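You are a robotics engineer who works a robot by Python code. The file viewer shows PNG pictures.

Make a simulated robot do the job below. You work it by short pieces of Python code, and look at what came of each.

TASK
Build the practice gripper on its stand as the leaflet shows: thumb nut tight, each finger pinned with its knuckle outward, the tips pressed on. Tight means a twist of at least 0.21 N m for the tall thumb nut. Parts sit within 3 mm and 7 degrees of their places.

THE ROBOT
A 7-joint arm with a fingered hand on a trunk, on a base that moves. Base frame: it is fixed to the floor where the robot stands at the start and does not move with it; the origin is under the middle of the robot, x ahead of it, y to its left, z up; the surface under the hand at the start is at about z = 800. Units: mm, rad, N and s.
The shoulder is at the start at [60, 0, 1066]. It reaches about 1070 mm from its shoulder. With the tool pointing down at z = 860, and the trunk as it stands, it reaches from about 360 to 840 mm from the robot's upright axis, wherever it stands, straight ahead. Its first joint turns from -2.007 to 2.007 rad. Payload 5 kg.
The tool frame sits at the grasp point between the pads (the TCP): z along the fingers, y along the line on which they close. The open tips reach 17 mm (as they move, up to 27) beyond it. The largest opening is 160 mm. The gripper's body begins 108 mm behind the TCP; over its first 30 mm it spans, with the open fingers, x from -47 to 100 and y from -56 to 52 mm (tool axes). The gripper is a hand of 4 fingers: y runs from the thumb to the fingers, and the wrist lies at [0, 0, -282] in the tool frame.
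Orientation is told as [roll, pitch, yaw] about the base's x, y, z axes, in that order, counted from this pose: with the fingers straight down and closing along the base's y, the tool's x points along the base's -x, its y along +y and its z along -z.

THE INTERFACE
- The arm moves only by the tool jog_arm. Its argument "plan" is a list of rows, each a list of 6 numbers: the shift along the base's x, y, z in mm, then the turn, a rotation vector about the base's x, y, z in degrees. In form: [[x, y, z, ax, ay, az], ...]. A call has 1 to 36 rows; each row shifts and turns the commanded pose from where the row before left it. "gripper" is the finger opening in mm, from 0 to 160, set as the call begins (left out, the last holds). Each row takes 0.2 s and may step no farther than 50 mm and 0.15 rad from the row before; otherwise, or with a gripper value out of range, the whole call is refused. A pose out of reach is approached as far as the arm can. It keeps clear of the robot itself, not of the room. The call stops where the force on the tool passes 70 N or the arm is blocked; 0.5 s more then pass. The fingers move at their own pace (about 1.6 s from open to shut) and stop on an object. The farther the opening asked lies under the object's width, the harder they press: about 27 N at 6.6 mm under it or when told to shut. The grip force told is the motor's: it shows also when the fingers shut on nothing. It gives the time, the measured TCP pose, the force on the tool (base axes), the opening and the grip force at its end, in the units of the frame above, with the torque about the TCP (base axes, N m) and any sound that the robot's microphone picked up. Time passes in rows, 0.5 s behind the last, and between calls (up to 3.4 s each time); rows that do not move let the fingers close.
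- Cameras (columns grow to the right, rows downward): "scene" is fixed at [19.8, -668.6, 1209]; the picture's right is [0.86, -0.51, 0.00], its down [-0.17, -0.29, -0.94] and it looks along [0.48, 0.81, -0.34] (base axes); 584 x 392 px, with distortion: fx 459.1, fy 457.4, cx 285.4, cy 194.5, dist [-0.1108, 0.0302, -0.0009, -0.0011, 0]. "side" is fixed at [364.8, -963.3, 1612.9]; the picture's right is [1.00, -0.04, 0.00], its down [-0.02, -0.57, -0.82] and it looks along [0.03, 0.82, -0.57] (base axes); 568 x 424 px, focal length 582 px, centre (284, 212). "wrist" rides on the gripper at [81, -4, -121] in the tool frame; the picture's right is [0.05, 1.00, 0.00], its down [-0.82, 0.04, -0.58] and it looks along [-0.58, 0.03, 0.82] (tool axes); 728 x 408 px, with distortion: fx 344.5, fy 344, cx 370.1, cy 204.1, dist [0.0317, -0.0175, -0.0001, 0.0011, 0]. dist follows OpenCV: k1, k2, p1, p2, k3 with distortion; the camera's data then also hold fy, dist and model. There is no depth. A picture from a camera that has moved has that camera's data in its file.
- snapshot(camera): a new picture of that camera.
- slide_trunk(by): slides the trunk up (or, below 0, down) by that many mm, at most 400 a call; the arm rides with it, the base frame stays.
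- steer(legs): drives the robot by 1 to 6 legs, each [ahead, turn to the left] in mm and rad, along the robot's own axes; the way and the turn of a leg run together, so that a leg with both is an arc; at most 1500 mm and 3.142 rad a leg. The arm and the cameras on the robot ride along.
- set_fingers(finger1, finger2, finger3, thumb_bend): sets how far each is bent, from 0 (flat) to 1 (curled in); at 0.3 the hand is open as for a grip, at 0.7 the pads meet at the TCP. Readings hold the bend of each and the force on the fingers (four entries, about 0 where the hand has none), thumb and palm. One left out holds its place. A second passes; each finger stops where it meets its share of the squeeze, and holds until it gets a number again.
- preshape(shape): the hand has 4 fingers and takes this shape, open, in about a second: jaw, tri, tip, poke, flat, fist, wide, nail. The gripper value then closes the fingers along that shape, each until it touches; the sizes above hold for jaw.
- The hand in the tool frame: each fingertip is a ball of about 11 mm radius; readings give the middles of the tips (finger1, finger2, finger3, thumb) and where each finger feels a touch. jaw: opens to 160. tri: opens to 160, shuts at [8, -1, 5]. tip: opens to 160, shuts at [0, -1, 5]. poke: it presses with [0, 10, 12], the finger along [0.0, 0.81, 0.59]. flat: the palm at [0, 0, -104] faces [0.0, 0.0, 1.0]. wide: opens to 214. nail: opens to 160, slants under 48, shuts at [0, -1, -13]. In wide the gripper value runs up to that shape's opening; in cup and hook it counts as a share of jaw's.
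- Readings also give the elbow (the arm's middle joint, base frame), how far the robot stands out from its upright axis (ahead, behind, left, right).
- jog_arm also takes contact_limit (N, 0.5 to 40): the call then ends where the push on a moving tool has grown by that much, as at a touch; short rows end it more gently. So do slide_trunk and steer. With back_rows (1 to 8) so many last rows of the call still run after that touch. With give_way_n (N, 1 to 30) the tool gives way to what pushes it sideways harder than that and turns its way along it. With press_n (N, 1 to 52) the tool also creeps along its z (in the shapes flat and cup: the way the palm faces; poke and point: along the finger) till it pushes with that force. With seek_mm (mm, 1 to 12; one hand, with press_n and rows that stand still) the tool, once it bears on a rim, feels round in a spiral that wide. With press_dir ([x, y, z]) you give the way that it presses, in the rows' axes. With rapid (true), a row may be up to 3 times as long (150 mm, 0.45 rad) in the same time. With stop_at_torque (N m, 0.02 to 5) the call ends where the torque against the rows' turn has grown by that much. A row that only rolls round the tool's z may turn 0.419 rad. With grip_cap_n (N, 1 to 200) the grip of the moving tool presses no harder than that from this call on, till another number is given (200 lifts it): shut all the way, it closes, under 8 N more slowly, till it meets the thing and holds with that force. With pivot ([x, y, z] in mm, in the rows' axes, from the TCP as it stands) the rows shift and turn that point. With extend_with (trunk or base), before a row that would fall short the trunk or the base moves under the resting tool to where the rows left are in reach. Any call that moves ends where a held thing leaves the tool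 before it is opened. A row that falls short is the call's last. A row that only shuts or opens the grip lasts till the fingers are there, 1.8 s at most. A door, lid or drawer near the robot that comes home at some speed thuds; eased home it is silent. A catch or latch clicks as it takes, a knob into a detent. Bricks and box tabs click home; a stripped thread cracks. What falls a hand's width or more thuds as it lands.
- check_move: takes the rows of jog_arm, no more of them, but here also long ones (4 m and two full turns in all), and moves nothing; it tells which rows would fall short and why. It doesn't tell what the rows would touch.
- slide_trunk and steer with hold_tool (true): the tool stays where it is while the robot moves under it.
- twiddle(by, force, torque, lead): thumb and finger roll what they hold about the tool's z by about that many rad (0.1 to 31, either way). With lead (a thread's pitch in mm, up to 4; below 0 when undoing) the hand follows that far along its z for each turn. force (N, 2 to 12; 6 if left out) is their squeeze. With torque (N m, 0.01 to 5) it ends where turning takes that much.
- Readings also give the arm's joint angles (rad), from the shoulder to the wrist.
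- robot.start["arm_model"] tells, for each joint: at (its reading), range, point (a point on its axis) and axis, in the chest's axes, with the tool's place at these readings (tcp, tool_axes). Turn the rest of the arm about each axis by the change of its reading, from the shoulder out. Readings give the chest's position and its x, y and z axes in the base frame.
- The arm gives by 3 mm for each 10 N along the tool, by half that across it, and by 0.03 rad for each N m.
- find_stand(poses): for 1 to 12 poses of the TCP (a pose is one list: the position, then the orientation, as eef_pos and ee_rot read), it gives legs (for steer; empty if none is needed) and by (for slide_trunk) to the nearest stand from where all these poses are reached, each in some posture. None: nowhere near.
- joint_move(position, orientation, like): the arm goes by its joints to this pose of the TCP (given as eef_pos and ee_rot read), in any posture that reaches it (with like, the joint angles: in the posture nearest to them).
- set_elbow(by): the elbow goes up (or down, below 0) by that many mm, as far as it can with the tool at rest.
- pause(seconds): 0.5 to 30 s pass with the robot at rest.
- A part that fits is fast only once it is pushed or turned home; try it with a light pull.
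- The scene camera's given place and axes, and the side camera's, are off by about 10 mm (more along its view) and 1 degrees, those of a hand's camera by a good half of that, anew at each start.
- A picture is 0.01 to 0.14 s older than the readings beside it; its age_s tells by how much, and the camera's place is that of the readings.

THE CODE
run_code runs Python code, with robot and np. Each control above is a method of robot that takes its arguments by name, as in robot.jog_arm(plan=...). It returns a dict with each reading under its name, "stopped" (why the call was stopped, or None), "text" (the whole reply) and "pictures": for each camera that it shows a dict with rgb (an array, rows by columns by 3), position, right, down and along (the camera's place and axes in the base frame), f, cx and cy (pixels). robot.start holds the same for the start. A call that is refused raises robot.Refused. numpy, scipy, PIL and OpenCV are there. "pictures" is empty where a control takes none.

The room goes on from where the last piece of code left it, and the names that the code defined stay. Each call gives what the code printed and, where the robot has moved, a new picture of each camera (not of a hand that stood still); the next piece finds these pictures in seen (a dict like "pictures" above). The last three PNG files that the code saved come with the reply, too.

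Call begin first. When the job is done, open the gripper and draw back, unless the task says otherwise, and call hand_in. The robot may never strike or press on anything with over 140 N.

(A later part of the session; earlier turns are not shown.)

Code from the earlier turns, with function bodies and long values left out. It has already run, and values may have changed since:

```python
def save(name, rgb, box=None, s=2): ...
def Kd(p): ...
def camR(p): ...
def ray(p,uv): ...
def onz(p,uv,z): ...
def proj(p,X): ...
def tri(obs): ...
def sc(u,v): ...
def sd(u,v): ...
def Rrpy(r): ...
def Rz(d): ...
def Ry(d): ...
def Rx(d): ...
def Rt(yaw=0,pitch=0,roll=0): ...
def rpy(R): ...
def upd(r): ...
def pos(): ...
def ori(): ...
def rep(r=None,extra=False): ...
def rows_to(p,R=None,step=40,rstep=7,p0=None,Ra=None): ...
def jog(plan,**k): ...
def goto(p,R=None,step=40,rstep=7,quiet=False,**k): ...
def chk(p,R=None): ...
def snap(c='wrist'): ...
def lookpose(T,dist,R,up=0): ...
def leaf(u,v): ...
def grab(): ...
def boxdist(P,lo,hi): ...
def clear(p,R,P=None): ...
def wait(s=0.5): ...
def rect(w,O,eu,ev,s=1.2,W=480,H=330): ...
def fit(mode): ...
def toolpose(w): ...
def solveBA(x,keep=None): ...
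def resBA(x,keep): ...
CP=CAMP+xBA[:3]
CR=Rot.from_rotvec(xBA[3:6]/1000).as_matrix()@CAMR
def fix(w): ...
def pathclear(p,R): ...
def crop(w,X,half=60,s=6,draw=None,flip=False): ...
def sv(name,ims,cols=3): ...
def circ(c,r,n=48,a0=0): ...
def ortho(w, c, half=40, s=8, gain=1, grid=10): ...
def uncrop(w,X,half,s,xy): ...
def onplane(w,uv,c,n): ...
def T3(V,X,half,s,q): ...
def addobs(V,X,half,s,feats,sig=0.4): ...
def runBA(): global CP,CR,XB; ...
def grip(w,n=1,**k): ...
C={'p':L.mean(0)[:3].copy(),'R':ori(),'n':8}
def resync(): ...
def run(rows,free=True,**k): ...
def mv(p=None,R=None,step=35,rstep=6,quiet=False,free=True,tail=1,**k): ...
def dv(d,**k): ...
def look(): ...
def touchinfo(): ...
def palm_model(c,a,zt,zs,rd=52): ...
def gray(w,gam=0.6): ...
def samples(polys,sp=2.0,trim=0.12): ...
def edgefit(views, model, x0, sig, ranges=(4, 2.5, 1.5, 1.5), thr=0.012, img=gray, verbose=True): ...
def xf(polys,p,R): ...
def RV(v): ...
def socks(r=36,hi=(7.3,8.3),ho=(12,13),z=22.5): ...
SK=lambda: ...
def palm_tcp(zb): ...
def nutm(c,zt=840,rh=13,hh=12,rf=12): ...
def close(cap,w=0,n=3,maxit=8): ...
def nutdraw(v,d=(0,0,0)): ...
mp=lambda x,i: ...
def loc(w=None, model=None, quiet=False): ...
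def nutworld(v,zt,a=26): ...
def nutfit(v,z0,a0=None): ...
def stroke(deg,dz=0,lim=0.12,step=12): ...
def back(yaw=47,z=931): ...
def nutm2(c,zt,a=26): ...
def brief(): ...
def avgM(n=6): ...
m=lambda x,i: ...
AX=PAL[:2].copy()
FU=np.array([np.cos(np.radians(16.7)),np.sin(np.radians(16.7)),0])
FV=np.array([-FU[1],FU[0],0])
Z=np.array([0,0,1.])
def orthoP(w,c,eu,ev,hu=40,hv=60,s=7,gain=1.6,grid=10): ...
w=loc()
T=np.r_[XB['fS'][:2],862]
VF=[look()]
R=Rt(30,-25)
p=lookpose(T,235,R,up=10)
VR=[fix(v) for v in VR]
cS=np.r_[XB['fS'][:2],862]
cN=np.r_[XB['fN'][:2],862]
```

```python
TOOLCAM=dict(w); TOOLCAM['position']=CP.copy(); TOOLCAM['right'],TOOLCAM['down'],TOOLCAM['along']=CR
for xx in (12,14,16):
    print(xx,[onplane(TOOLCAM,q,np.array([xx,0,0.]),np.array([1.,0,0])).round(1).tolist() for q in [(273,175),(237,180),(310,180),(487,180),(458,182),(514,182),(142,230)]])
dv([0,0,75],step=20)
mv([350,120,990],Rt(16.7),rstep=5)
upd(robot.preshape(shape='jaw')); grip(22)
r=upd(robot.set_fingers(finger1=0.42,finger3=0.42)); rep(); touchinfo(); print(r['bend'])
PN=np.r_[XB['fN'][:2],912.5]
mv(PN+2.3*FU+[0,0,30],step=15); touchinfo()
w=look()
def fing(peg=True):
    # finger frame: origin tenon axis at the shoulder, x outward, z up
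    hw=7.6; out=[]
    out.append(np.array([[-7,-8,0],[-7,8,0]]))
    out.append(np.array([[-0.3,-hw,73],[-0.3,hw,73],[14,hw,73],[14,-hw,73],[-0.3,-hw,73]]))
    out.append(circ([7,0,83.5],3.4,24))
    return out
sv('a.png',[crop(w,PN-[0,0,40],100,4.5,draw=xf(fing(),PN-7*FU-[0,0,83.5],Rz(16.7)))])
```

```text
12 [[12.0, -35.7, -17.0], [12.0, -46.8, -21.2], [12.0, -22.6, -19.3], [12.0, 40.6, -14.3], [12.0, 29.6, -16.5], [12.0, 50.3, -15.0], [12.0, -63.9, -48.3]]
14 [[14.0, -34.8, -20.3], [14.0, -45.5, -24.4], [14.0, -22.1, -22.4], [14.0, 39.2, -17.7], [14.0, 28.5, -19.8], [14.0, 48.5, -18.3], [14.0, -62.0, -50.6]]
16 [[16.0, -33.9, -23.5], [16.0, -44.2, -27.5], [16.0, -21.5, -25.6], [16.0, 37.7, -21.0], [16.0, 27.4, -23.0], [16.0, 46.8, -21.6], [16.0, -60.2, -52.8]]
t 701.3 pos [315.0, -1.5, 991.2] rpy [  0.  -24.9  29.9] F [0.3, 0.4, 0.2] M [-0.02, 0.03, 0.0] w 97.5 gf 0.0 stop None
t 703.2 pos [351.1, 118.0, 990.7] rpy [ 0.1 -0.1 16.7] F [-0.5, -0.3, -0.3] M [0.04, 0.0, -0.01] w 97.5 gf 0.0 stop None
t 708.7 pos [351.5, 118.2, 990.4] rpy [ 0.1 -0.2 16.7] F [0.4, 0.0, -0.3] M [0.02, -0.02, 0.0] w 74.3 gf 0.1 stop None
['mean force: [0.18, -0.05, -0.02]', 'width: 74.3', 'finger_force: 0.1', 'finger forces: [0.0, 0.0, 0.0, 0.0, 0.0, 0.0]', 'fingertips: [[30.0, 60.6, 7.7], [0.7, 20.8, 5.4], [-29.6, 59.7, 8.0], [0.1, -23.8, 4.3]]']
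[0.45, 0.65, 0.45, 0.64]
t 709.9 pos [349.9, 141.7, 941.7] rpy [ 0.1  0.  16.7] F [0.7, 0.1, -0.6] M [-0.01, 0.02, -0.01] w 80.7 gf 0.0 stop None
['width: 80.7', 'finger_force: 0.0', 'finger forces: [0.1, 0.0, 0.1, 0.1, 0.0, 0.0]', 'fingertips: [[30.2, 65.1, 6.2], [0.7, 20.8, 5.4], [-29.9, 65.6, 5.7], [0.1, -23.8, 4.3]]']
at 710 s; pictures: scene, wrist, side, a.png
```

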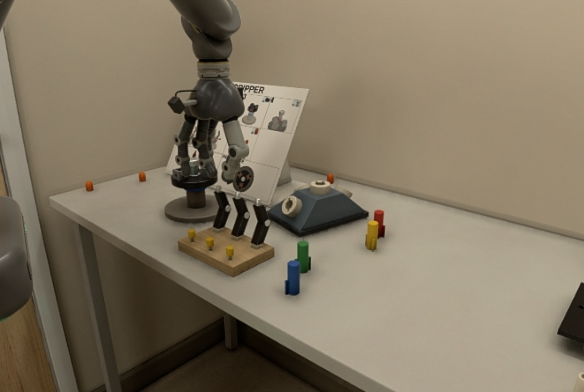

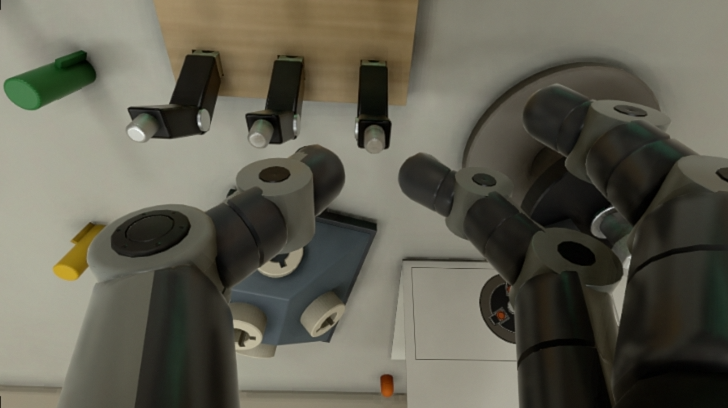

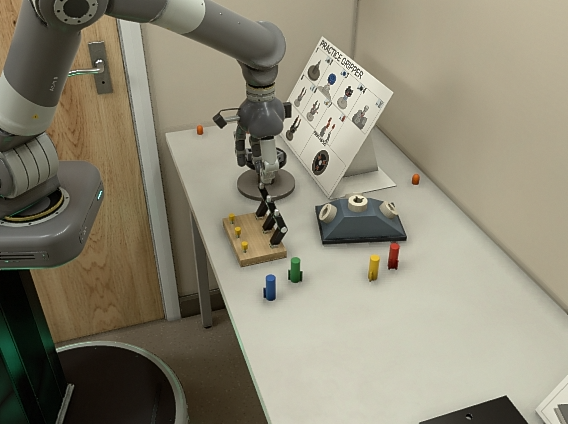

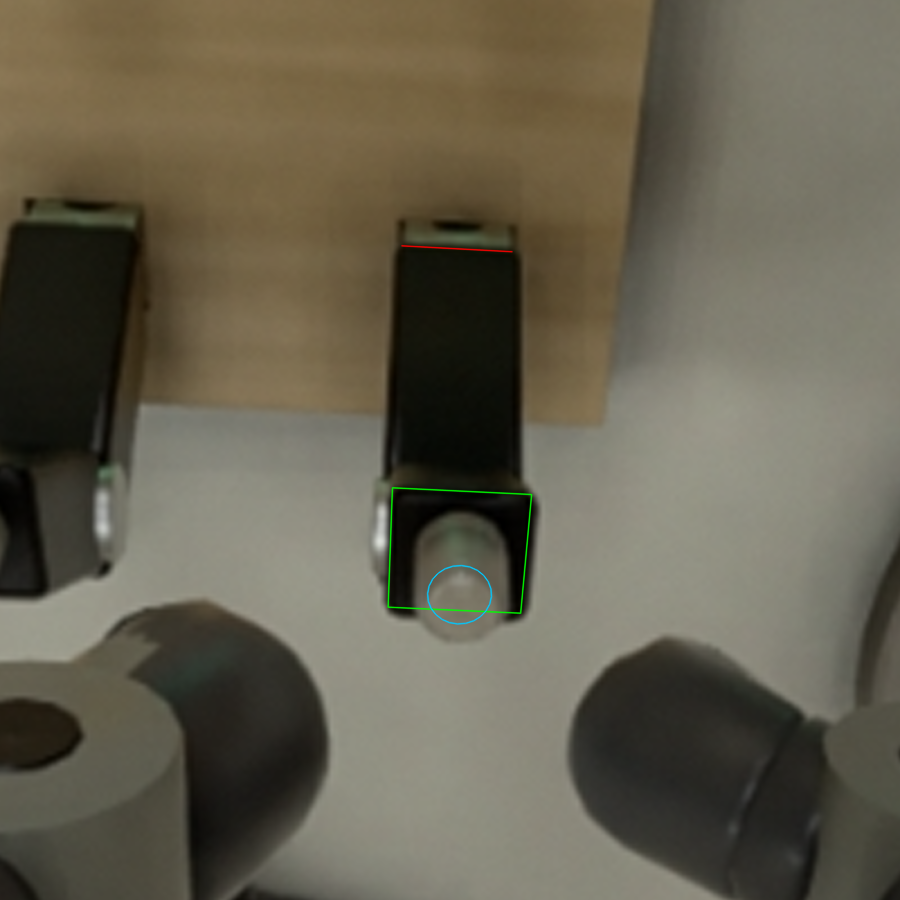

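```python
G=PN+2.6*FU; G[2]=900
mv([G[0],G[1],925],step=6)
w=look(); print(w['p'])
mv(G,step=3,contact_limit=2.5); touchinfo()
w0=look()
run([[0]*6],grip_cap_n=20)
r=upd(robot.set_fingers(finger2=0.72,thumb_bend=0.72)); rep(); touchinfo(); print(r['bend'])
wait(1); rep(); touchinfo()
w=look()
sv('a.png',[crop(v,PN-[0,0,40],100,4.2,draw=xf(fing(),PN-7*FU-[0,0,83.5],Rz(16.7))) for v in (w0,w)],2)
```

```text
t 711.5 pos [349.2, 144.1, 924.1] rpy [ 0.1 -0.1 16.7] F [-0.2, -0.4, 0.5] M [0.02, 0.01, -0.01] w 80.7 gf 0.0 stop None
[349.2  143.73 924.04]
t 714.2 pos [348.5, 144.0, 899.6] rpy [ 0.1 -0.1 16.7] F [-0.4, -0.3, -0.3] M [-0.01, -0.01, 0.0] w 80.7 gf 0.0 stop None
['width: 80.7', 'finger_force: 0.0', 'finger forces: [0.1, 0.0, 0.1, 0.0, 0.1, 0.0]', 'fingertips: [[30.2, 65.1, 6.2], [0.7, 20.8, 5.4], [-29.9, 65.6, 5.7], [0.1, -23.8, 4.3]]']
t 716.1 pos [349.7, 143.1, 900.2] rpy [ 0.2 -0.2 16.7] F [-0.1, 0.0, 1.3] M [0.12, 0.03, 0.0] w 67.7 gf 11.4 stop None
['mean force: [-0.02, 0.36, 1.36]', 'width: 67.7', 'finger_force: 11.4', 'finger forces: [0.1, 11.6, 0.0, 0.0, 11.9, 0.0]', 'fingertips: [[30.2, 65.1, 6.2], [0.3, 23.9, 8.1], [-29.9, 65.6, 5.7], [-0.3, -11.4, 4.1]]', 'touch: [-, [0.8, 16.4, 8.0], -, [0.3, -0.5, 5.4]]']
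[0.42, 0.63, 0.42, 0.7]
t 717.1 pos [349.8, 142.6, 900.0] rpy [ 0.3 -0.3 16.8] F [0.3, -0.1, 3.3] M [0.09, 0.03, -0.01] w 66.9 gf 12.7 stop None
['mean force: [0.29, -0.75, 2.34]', 'width: 66.9', 'finger_force: 12.7', 'finger forces: [0.0, 11.7, 0.0, 0.0, 12.7, 0.0]', 'fingertips: [[30.2, 65.1, 6.2], [0.3, 23.9, 8.1], [-29.9, 65.6, 5.7], [0.2, -9.6, 4.2]]', 'touch: [-, [-0.4, 17.1, 7.2], -, [0.1, 0.4, 5.1]]']
at 718 s; pictures: scene, wrist, side, a.png
```

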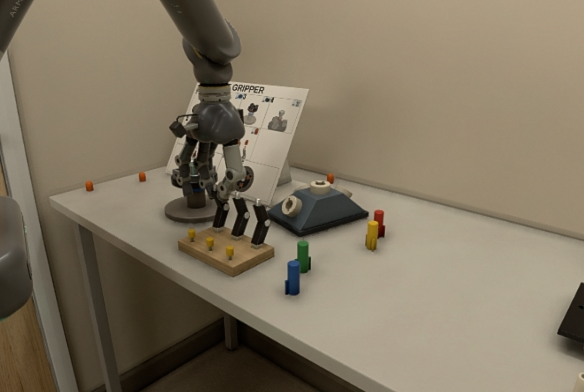

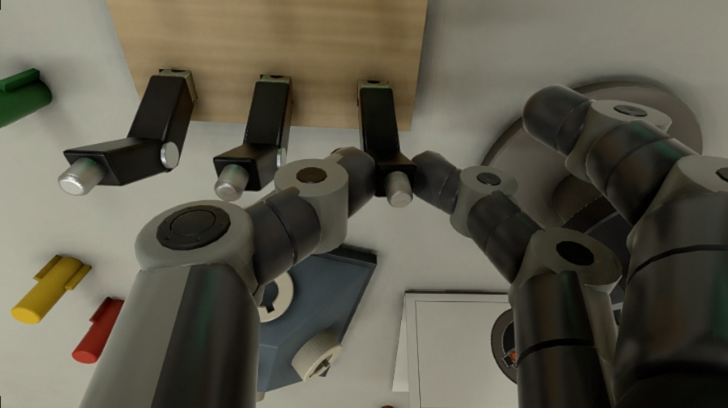

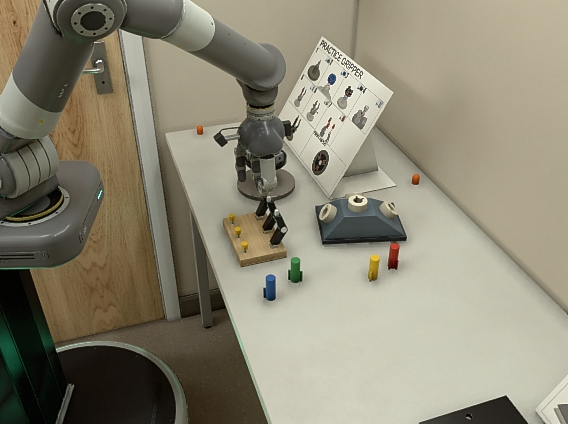

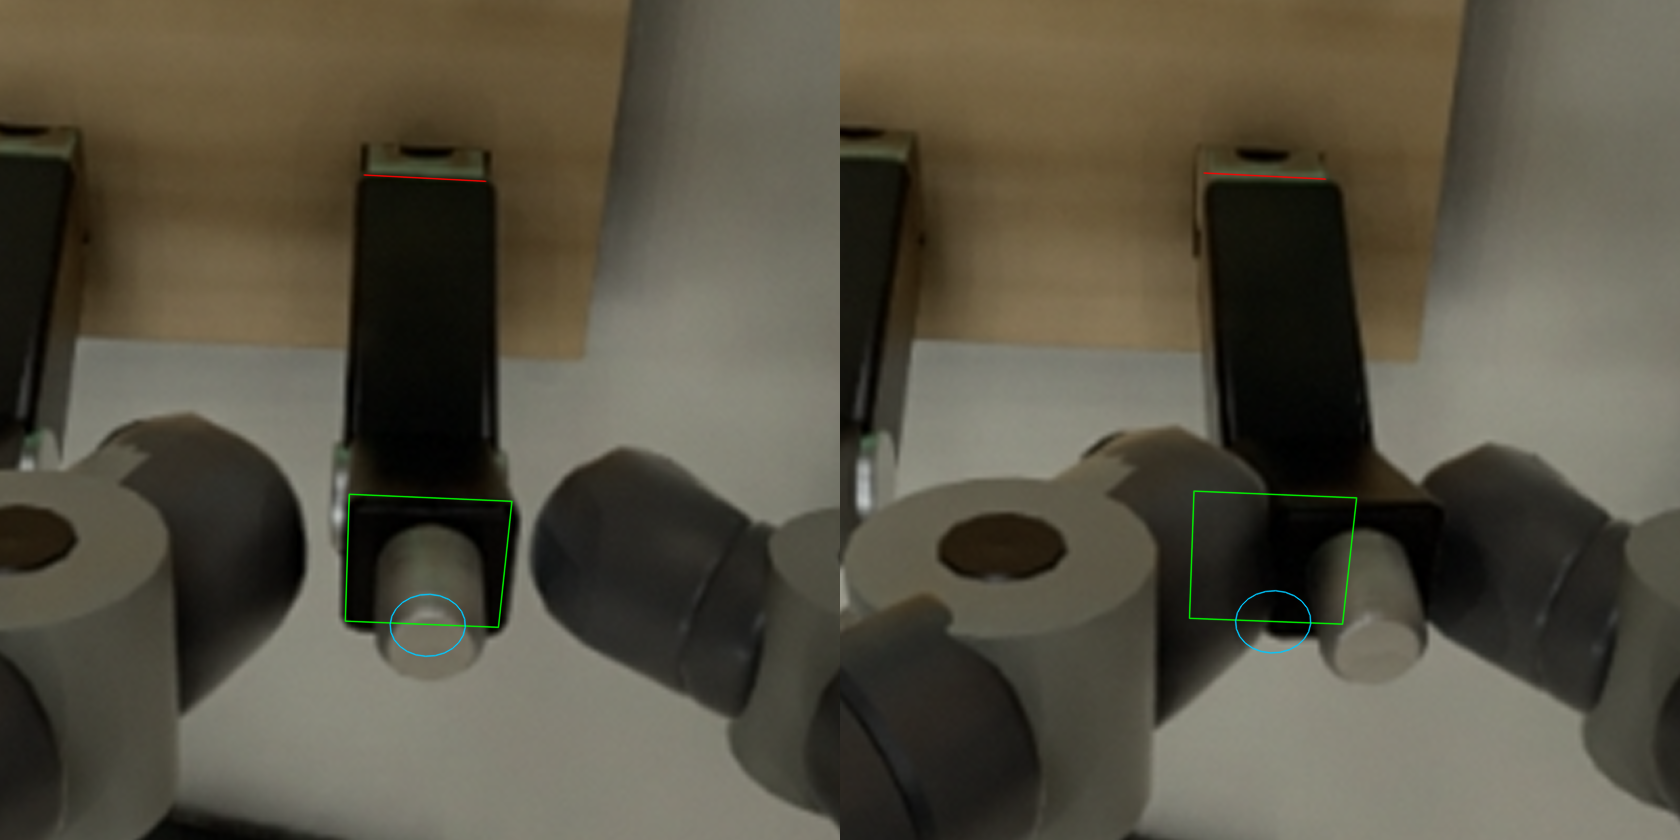

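```python
run([[0]*6]*4,gripper=23); rep(); touchinfo()
w0=look()
close(20,w=8)
w=look()
sv('a.png',[crop(v,PN-[0,0,40],100,4.2,draw=xf(fing(),PN-7*FU-[0,0,83.5],Rz(16.7))) for v in (w0,w)],2)
```

```text
t 718.9 pos [349.7, 142.7, 899.8] rpy [ 0.1 -0.2 16.8] F [-0.1, 0.1, 2.1] M [-0.03, -0.01, 0.02] w 14.0 gf 7.5 stop None
['mean force: [0.4, -0.33, 2.41]', 'width: 14.0', 'finger_force: 7.5', 'finger forces: [0.1, 2.1, 0.0, 0.1, 2.4, 0.1]', 'fingertips: [[29.7, 28.1, 7.1], [-0.7, 22.6, 8.1], [-30.0, 27.8, 5.7], [-0.1, -12.7, 5.3]]', 'touch: [-, [-0.2, 16.0, 7.2], -, [0.5, -1.3, 7.1]]']
t 720.4 pos [348.7, 141.9, 899.8] rpy [ 0.2 -0.1 16.8] F [0.8, -2.0, 0.0] M [0.11, 0.02, 0.06] w 14.5 gf 19.9 stop None
['mean force: [0.25, -1.05, 0.12]', 'width: 14.5', 'finger_force: 19.9', 'finger forces: [0.0, 11.6, 0.1, 0.1, 13.8, 0.1]', 'fingertips: [[30.0, 22.2, 3.9], [-0.4, 24.7, 6.5], [-29.9, 22.8, 3.7], [-0.5, -8.8, 2.5]]', 'touch: [-, [-0.5, 18.1, 6.8], -, [0.5, 1.7, 3.7]]']
at 721 s; pictures: scene, wrist, side, a.png
```

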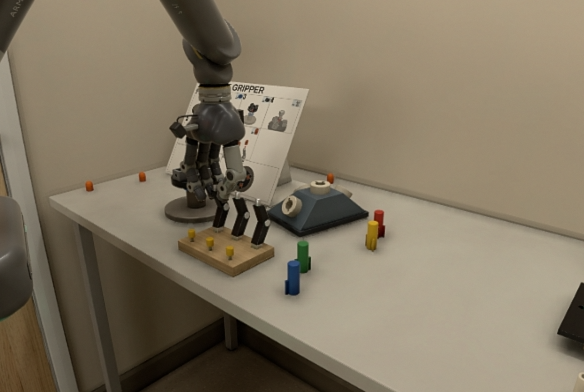

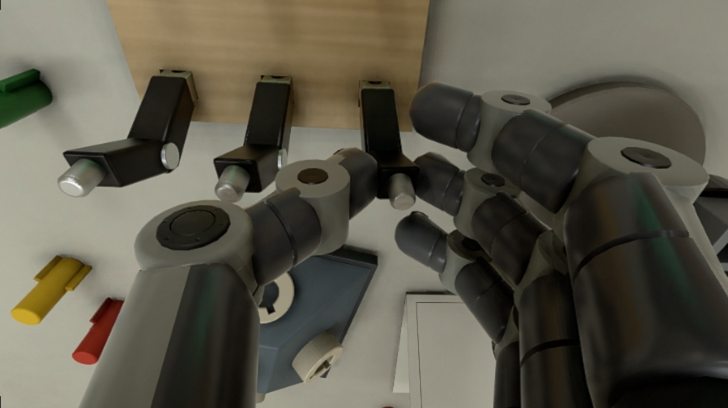

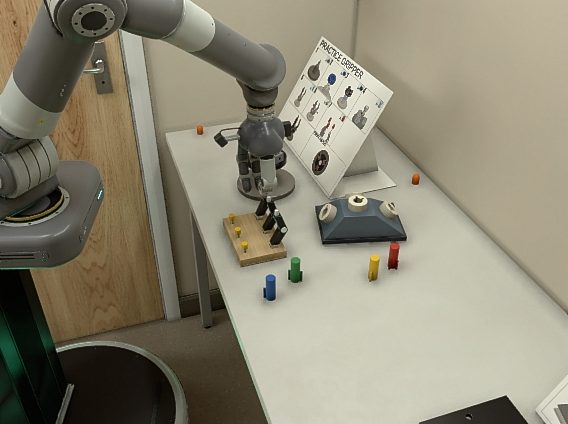

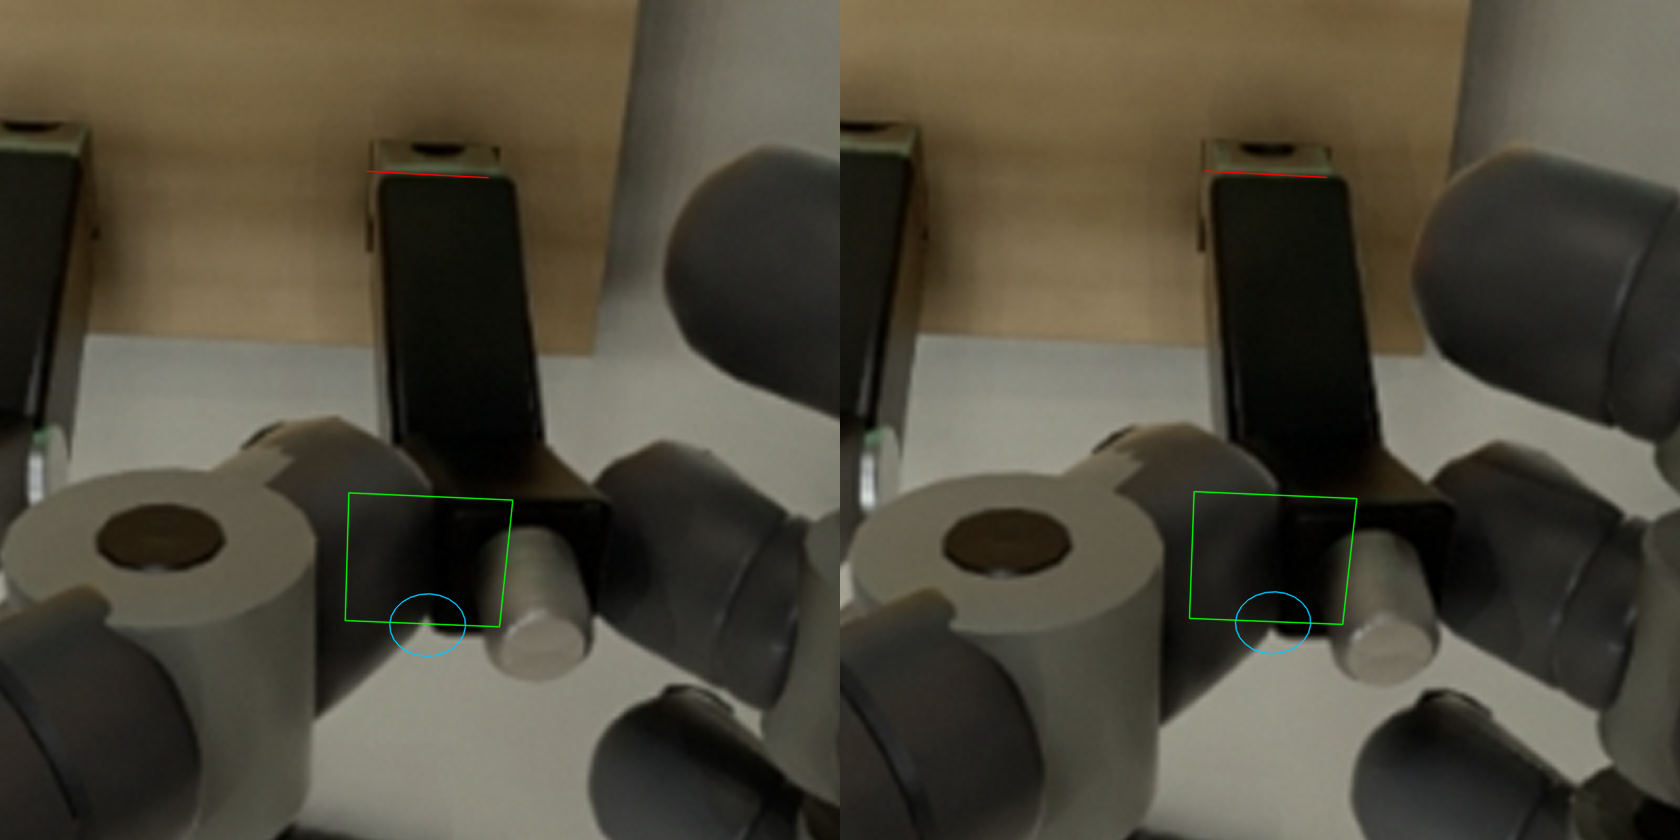

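```python
def opn(wd,maxit=6):
    for i in range(maxit):
        r=run([[0]*6]*4,gripper=wd)
        if abs(r['width']-wd)<2.5 and r['finger_force']<1: break
    rep(); touchinfo()
opn(24); wait(1); touchinfo()
w0=look()
sv('a.png',[crop(v,PN-[0,0,40],100,4.2,draw=xf(fing(),PN-7*FU-[0,0,83.5],Rz(16.7))) for v in (w0,)],2)
```

```text
t 722.8 pos [349.3, 143.0, 898.7] rpy [ 0.1 -0.2 16.8] F [-0.3, -0.7, -1.1] M [0.04, -0.01, 0.03] w 24.1 gf 0.1 stop None
['mean force: [0.25, -0.77, 0.1]', 'width: 24.1', 'finger_force: 0.1', 'finger forces: [0.0, 0.1, 0.1, 0.0, 0.0, 0.0]', 'fingertips: [[29.5, 22.3, 5.7], [-0.3, 23.2, 5.7], [-29.0, 21.6, 6.5], [-0.2, -25.4, 4.6]]']
['mean force: [0.04, 0.18, 0.19]', 'width: 24.4', 'finger_force: 0.0', 'finger forces: [0.0, 0.0, 0.0, 0.0, 0.1, 0.0]', 'fingertips: [[30.1, 22.9, 5.5], [-0.3, 23.2, 5.7], [-29.0, 21.6, 6.5], [-0.2, -25.4, 4.6]]']
at 724 s; pictures: scene, wrist, side, a.png
```

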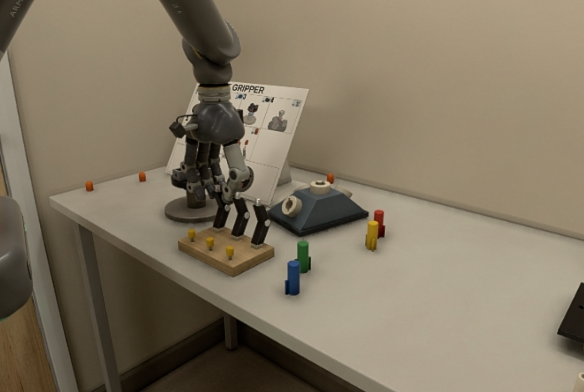

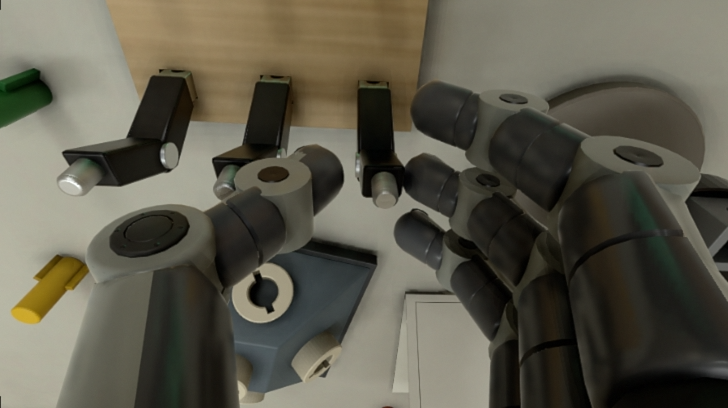

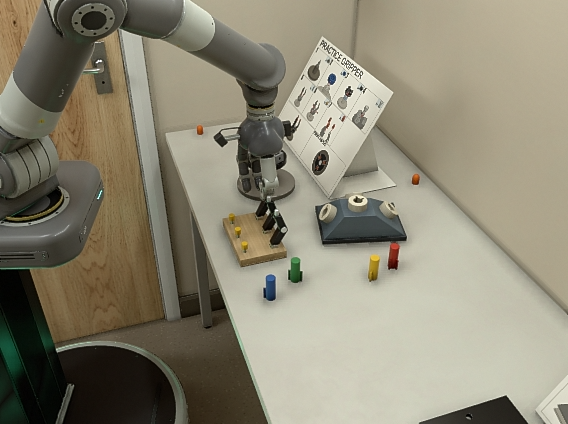

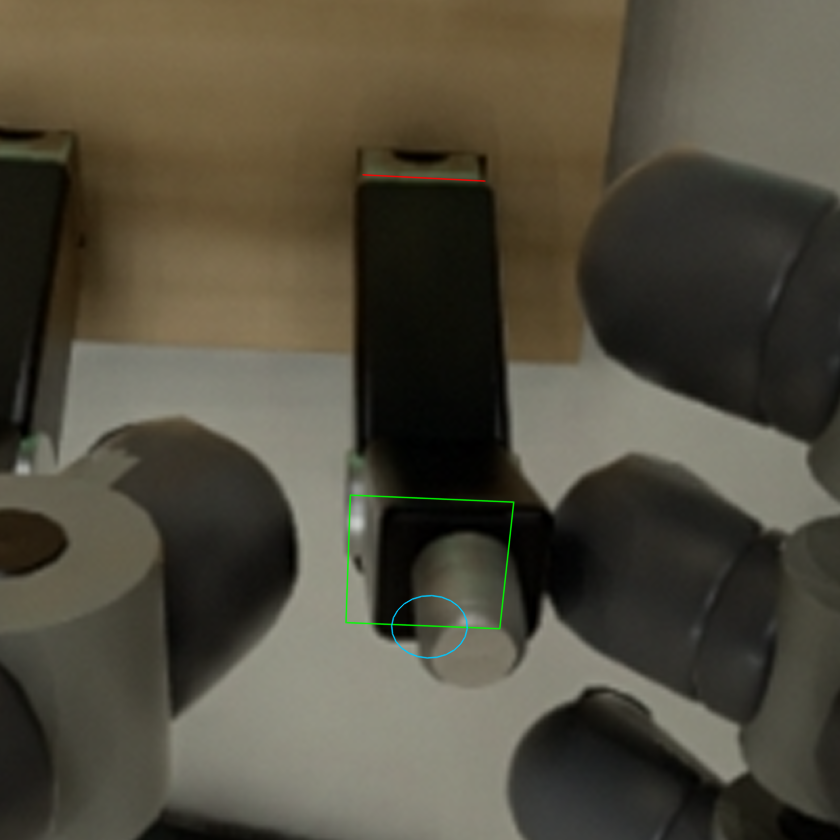

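```python
close(22,w=8)
w0=look()
r=dv([0,0,30],step=3,contact_limit=4); touchinfo()
w=look()
sv('a.png',[crop(v,v['p']-[0,0,35],100,4.2,draw=xf(fing(),PN-7*FU-[0,0,83.5]+(v['p']-w0['p']),Rz(16.7))) for v in (w0,w)],2)
```

```text
t 731.5 pos [349.3, 143.0, 898.8] rpy [ 0.1 -0.2 16.8] F [0.3, -0.1, 0.2] M [-0.02, -0.02, -0.01] w 10.0 gf 9.1 stop None
['mean force: [-0.02, 0.07, 0.29]', 'width: 10.0', 'finger_force: 9.1', 'finger forces: [0.1, 6.4, 0.1, 0.1, 6.4, 0.0]', 'fingertips: [[30.4, 12.6, 5.2], [0.6, 19.2, 6.7], [-29.9, 12.2, 5.1], [0.1, -17.1, 4.6]]', 'touch: [-, [0.0, 9.2, 6.5], -, [0.2, -6.1, 4.0]]']
t 734.4 pos [348.7, 142.9, 929.8] rpy [ 0.1 -0.2 16.7] F [-0.4, -0.6, -0.2] M [-0.01, -0.02, -0.02] w 10.0 gf 8.7 stop None
['width: 10.0', 'finger_force: 8.7', 'finger forces: [0.0, 6.3, 0.0, 0.0, 6.1, 0.1]', 'fingertips: [[30.4, 12.6, 5.2], [0.6, 19.2, 6.7], [-29.9, 12.2, 5.1], [0.1, -17.1, 4.6]]', 'touch: [-, [0.5, 10.0, 7.0], -, [0.2, -5.6, 4.0]]']
at 735 s; pictures: scene, wrist, side, a.png
```

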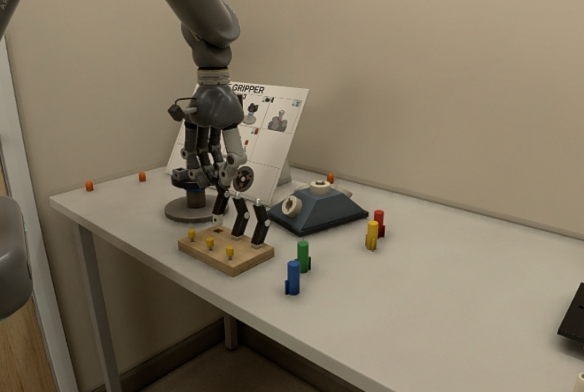

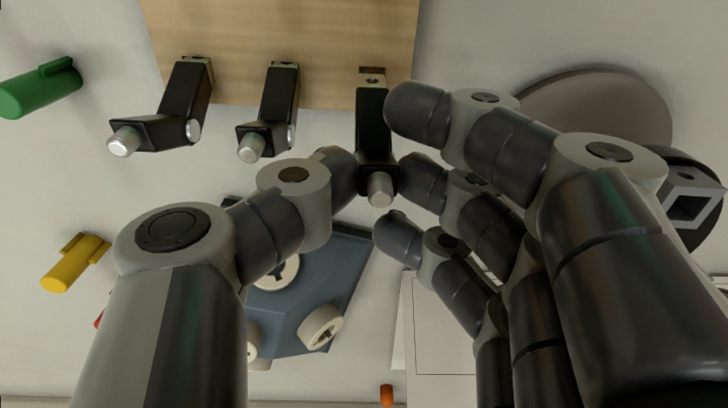

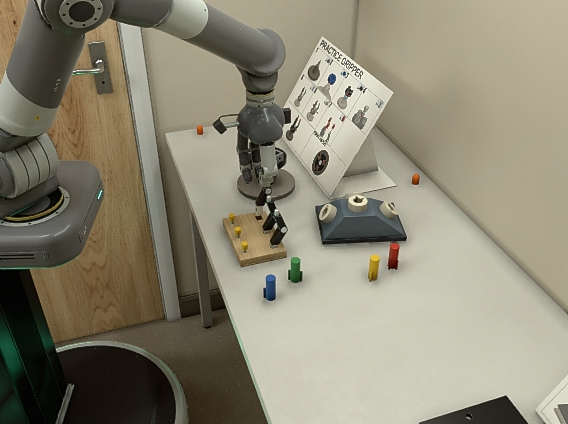

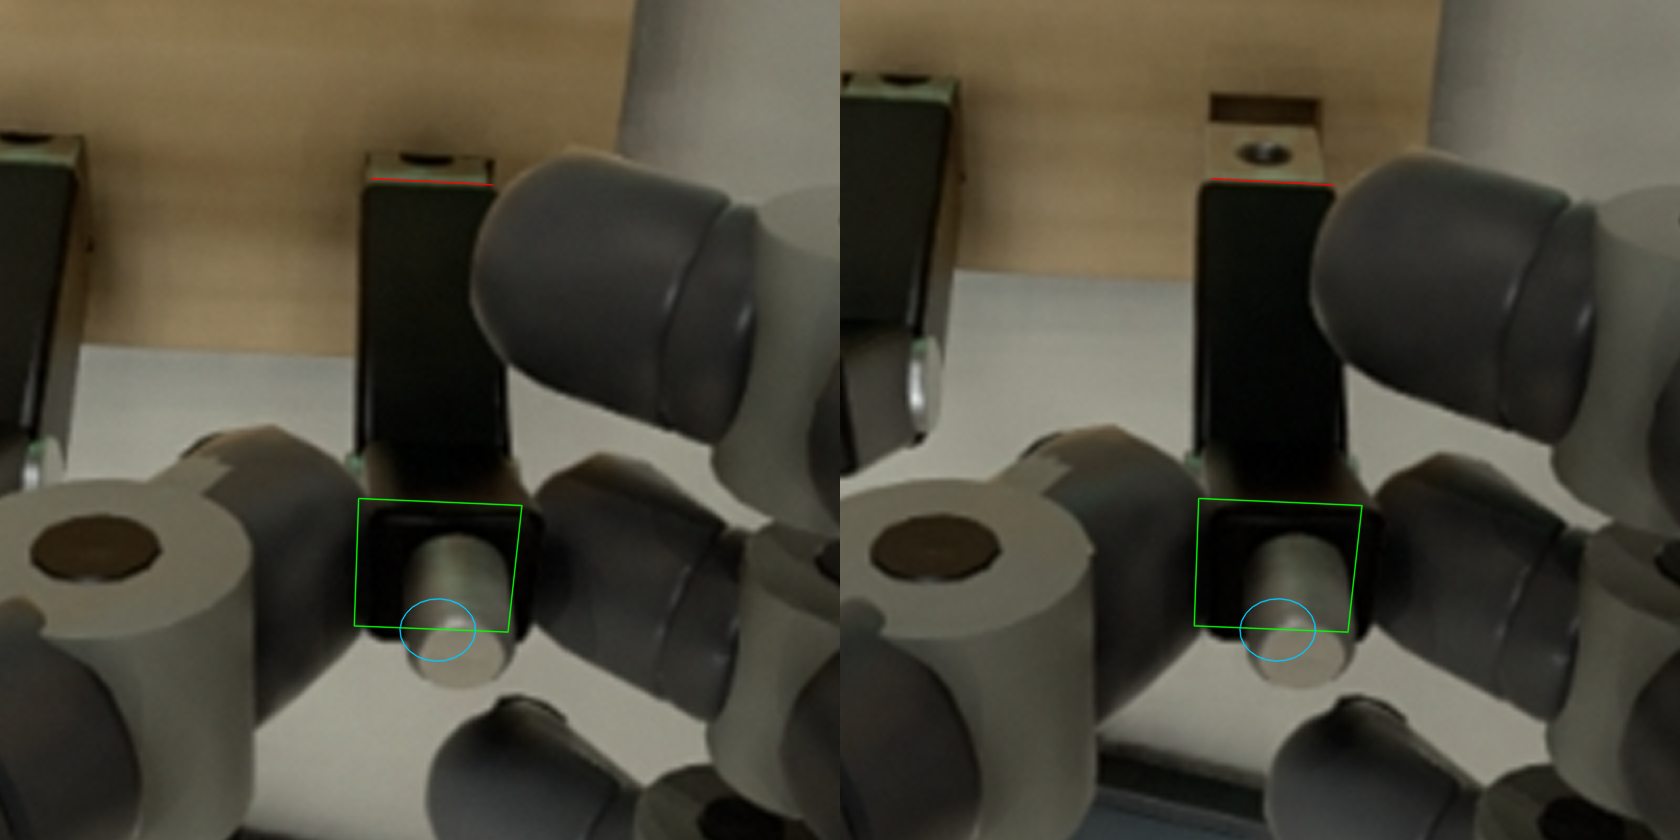

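```python
run([[0]*6]*6,gripper=2,grip_cap_n=22); rep(); touchinfo()
dv([0,0,60],step=12); w=look()
def tc(w):
    v=dict(w); v['position']=CP.copy(); v['right'],v['down'],v['along']=CR; return v
v=tc(w)
# tool frame: x inward(towards camera), z down. shoulder inner edge expected at (16.6,y,71)
sv('a.png',[orthoP(v,[16.6,0,75],np.array([0,1.,0]),np.array([0,0,-1.]),20,25,16,gain=1.3,grid=5),crop(v,[10,0,80],25,16)],2)
sv('b.png',[crop(snap('scene'),w['p']-[0,0,40],40,10),crop(snap('side'),w['p']-[0,0,40],40,10)],2)
```

```text
t 736.3 pos [348.8, 142.8, 929.5] rpy [ 0.1 -0.2 16.7] F [0.7, 0.0, -0.6] M [0.03, 0.01, 0.0] w 7.3 gf 22.2 stop None
['mean force: [-0.13, 0.02, -0.38]', 'width: 7.3', 'finger_force: 22.2', 'finger forces: [0.0, 14.6, 0.0, 0.1, 14.5, 0.1]', 'fingertips: [[30.1, 5.8, 2.2], [-1.2, 20.1, 7.7], [-29.8, 5.2, 1.9], [0.2, -14.8, 2.9]]', 'touch: [-, [0.4, 13.1, 6.1], -, [0.4, -3.5, 4.0]]']
t 737.9 pos [350.0, 142.7, 989.4] rpy [ 0.1 -0.2 16.7] F [0.1, -0.7, 0.3] M [0.02, 0.01, 0.01] w 6.9 gf 22.3 stop None
at 738 s; pictures: scene, wrist, side, a.png, b.png
```

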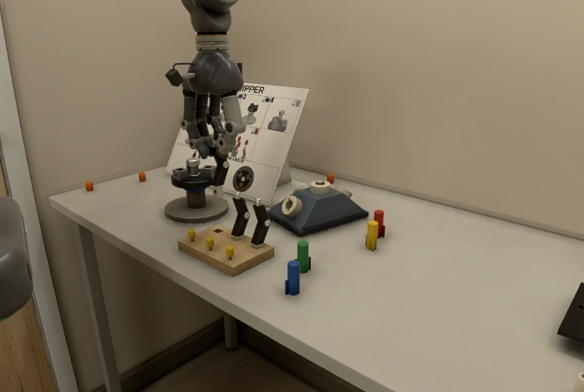

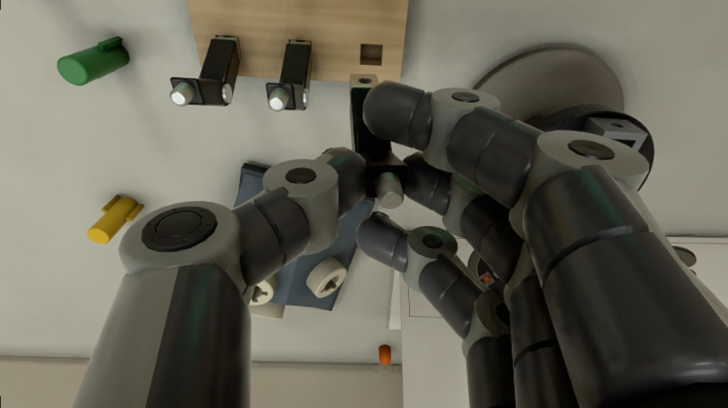

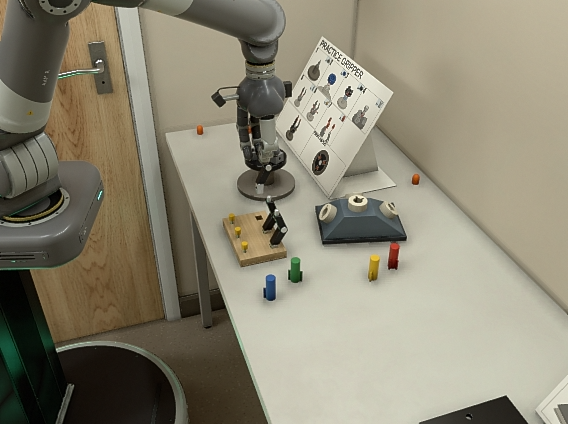

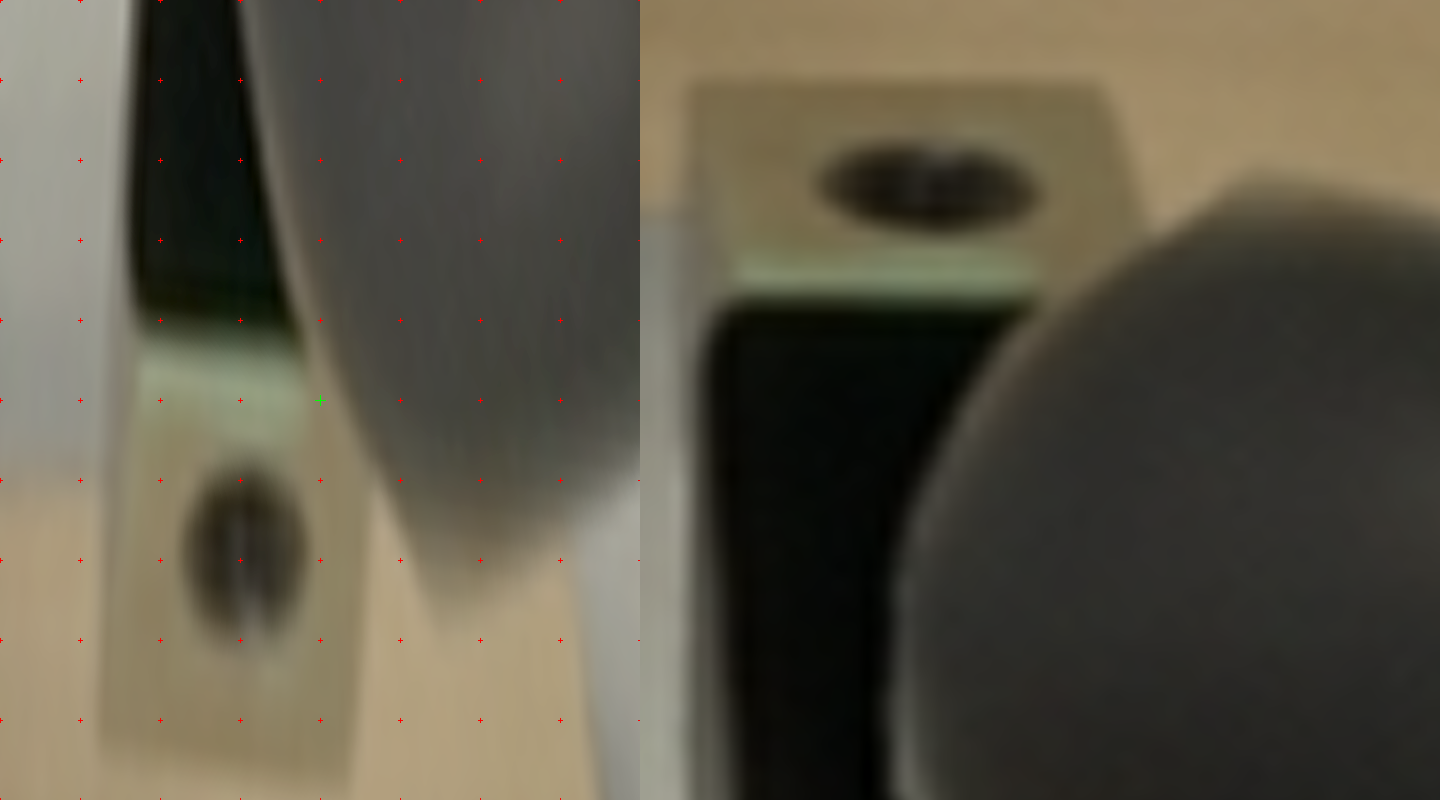

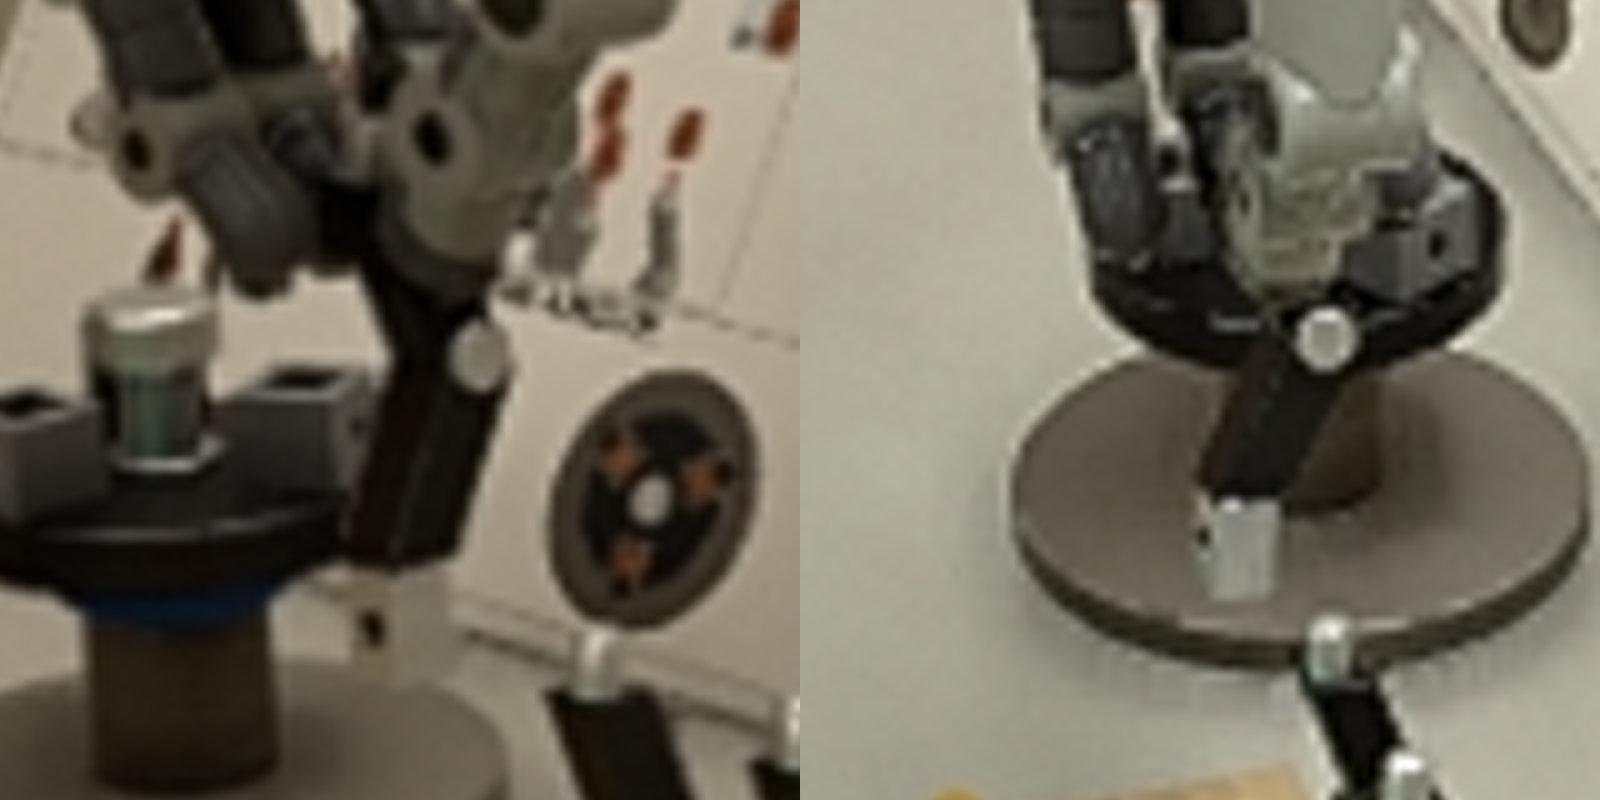

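```python
def fmodel(L=24,pu=7.3,ph=85,tz=73):
    o=[]
    o.append(np.array([[-7,-8,0],[-7,-8,-L],[-7,8,-L],[-7,8,0],[-7,-8,0]]))
    o.append(np.array([[-7.8,-8.8,0],[12,-8.8,36],[12,8.8,36],[-7.8,8.8,0],[-7.8,-8.8,0]]))
    o.append(np.array([[pu-7.4,-8,tz],[pu-7.4,8,tz],[pu+7.4,8,tz],[pu+7.4,-8,tz],[pu-7.4,-8,tz]]))
    o.append(circ([pu,0,ph],3.6,24)); o.append(circ([pu,0,tz],4.9,24))
    a=np.linspace(0,2*np.pi,25); o.append(np.c_[-7+0*a,3.5*np.cos(a),-11.5+3.5*np.sin(a)])
    o.append(np.array([[9,-8.8,0],[28,-8.8,34],[28,-8.8,38],[pu+7.4,-8,tz]])); o.append(np.array([[9,8.8,0],[28,8.8,34],[28,8.8,38],[pu+7.4,8,tz]]))
    return o
def gam(v,g=0.55):
    v=dict(v); v['rgb']=(255*(v['rgb']/255.)**g).astype(np.uint8); return v
FS=np.r_[XB['fS'][:2],829]-7.3*FU; FM=np.r_[XB['fM'][:2],829]-7.3*FU; FN=np.r_[XB['fN'][:2],829]-7.3*FU
sv('a.png',[crop(gam(v),c+[0,0,35],85,3.5,draw=xf(fmodel(),c,Rz(16.7))) for v,c in [(VF[0],FS),(VF[1],FS),(VR[1],FM),(VR[2],FS),(VR[3],FN),(w0,FM)]])
sv('b.png',[crop(gam(v),[5,0,35],80,7)])
```

```text
at 738 s; pictures: a.png, b.png
```

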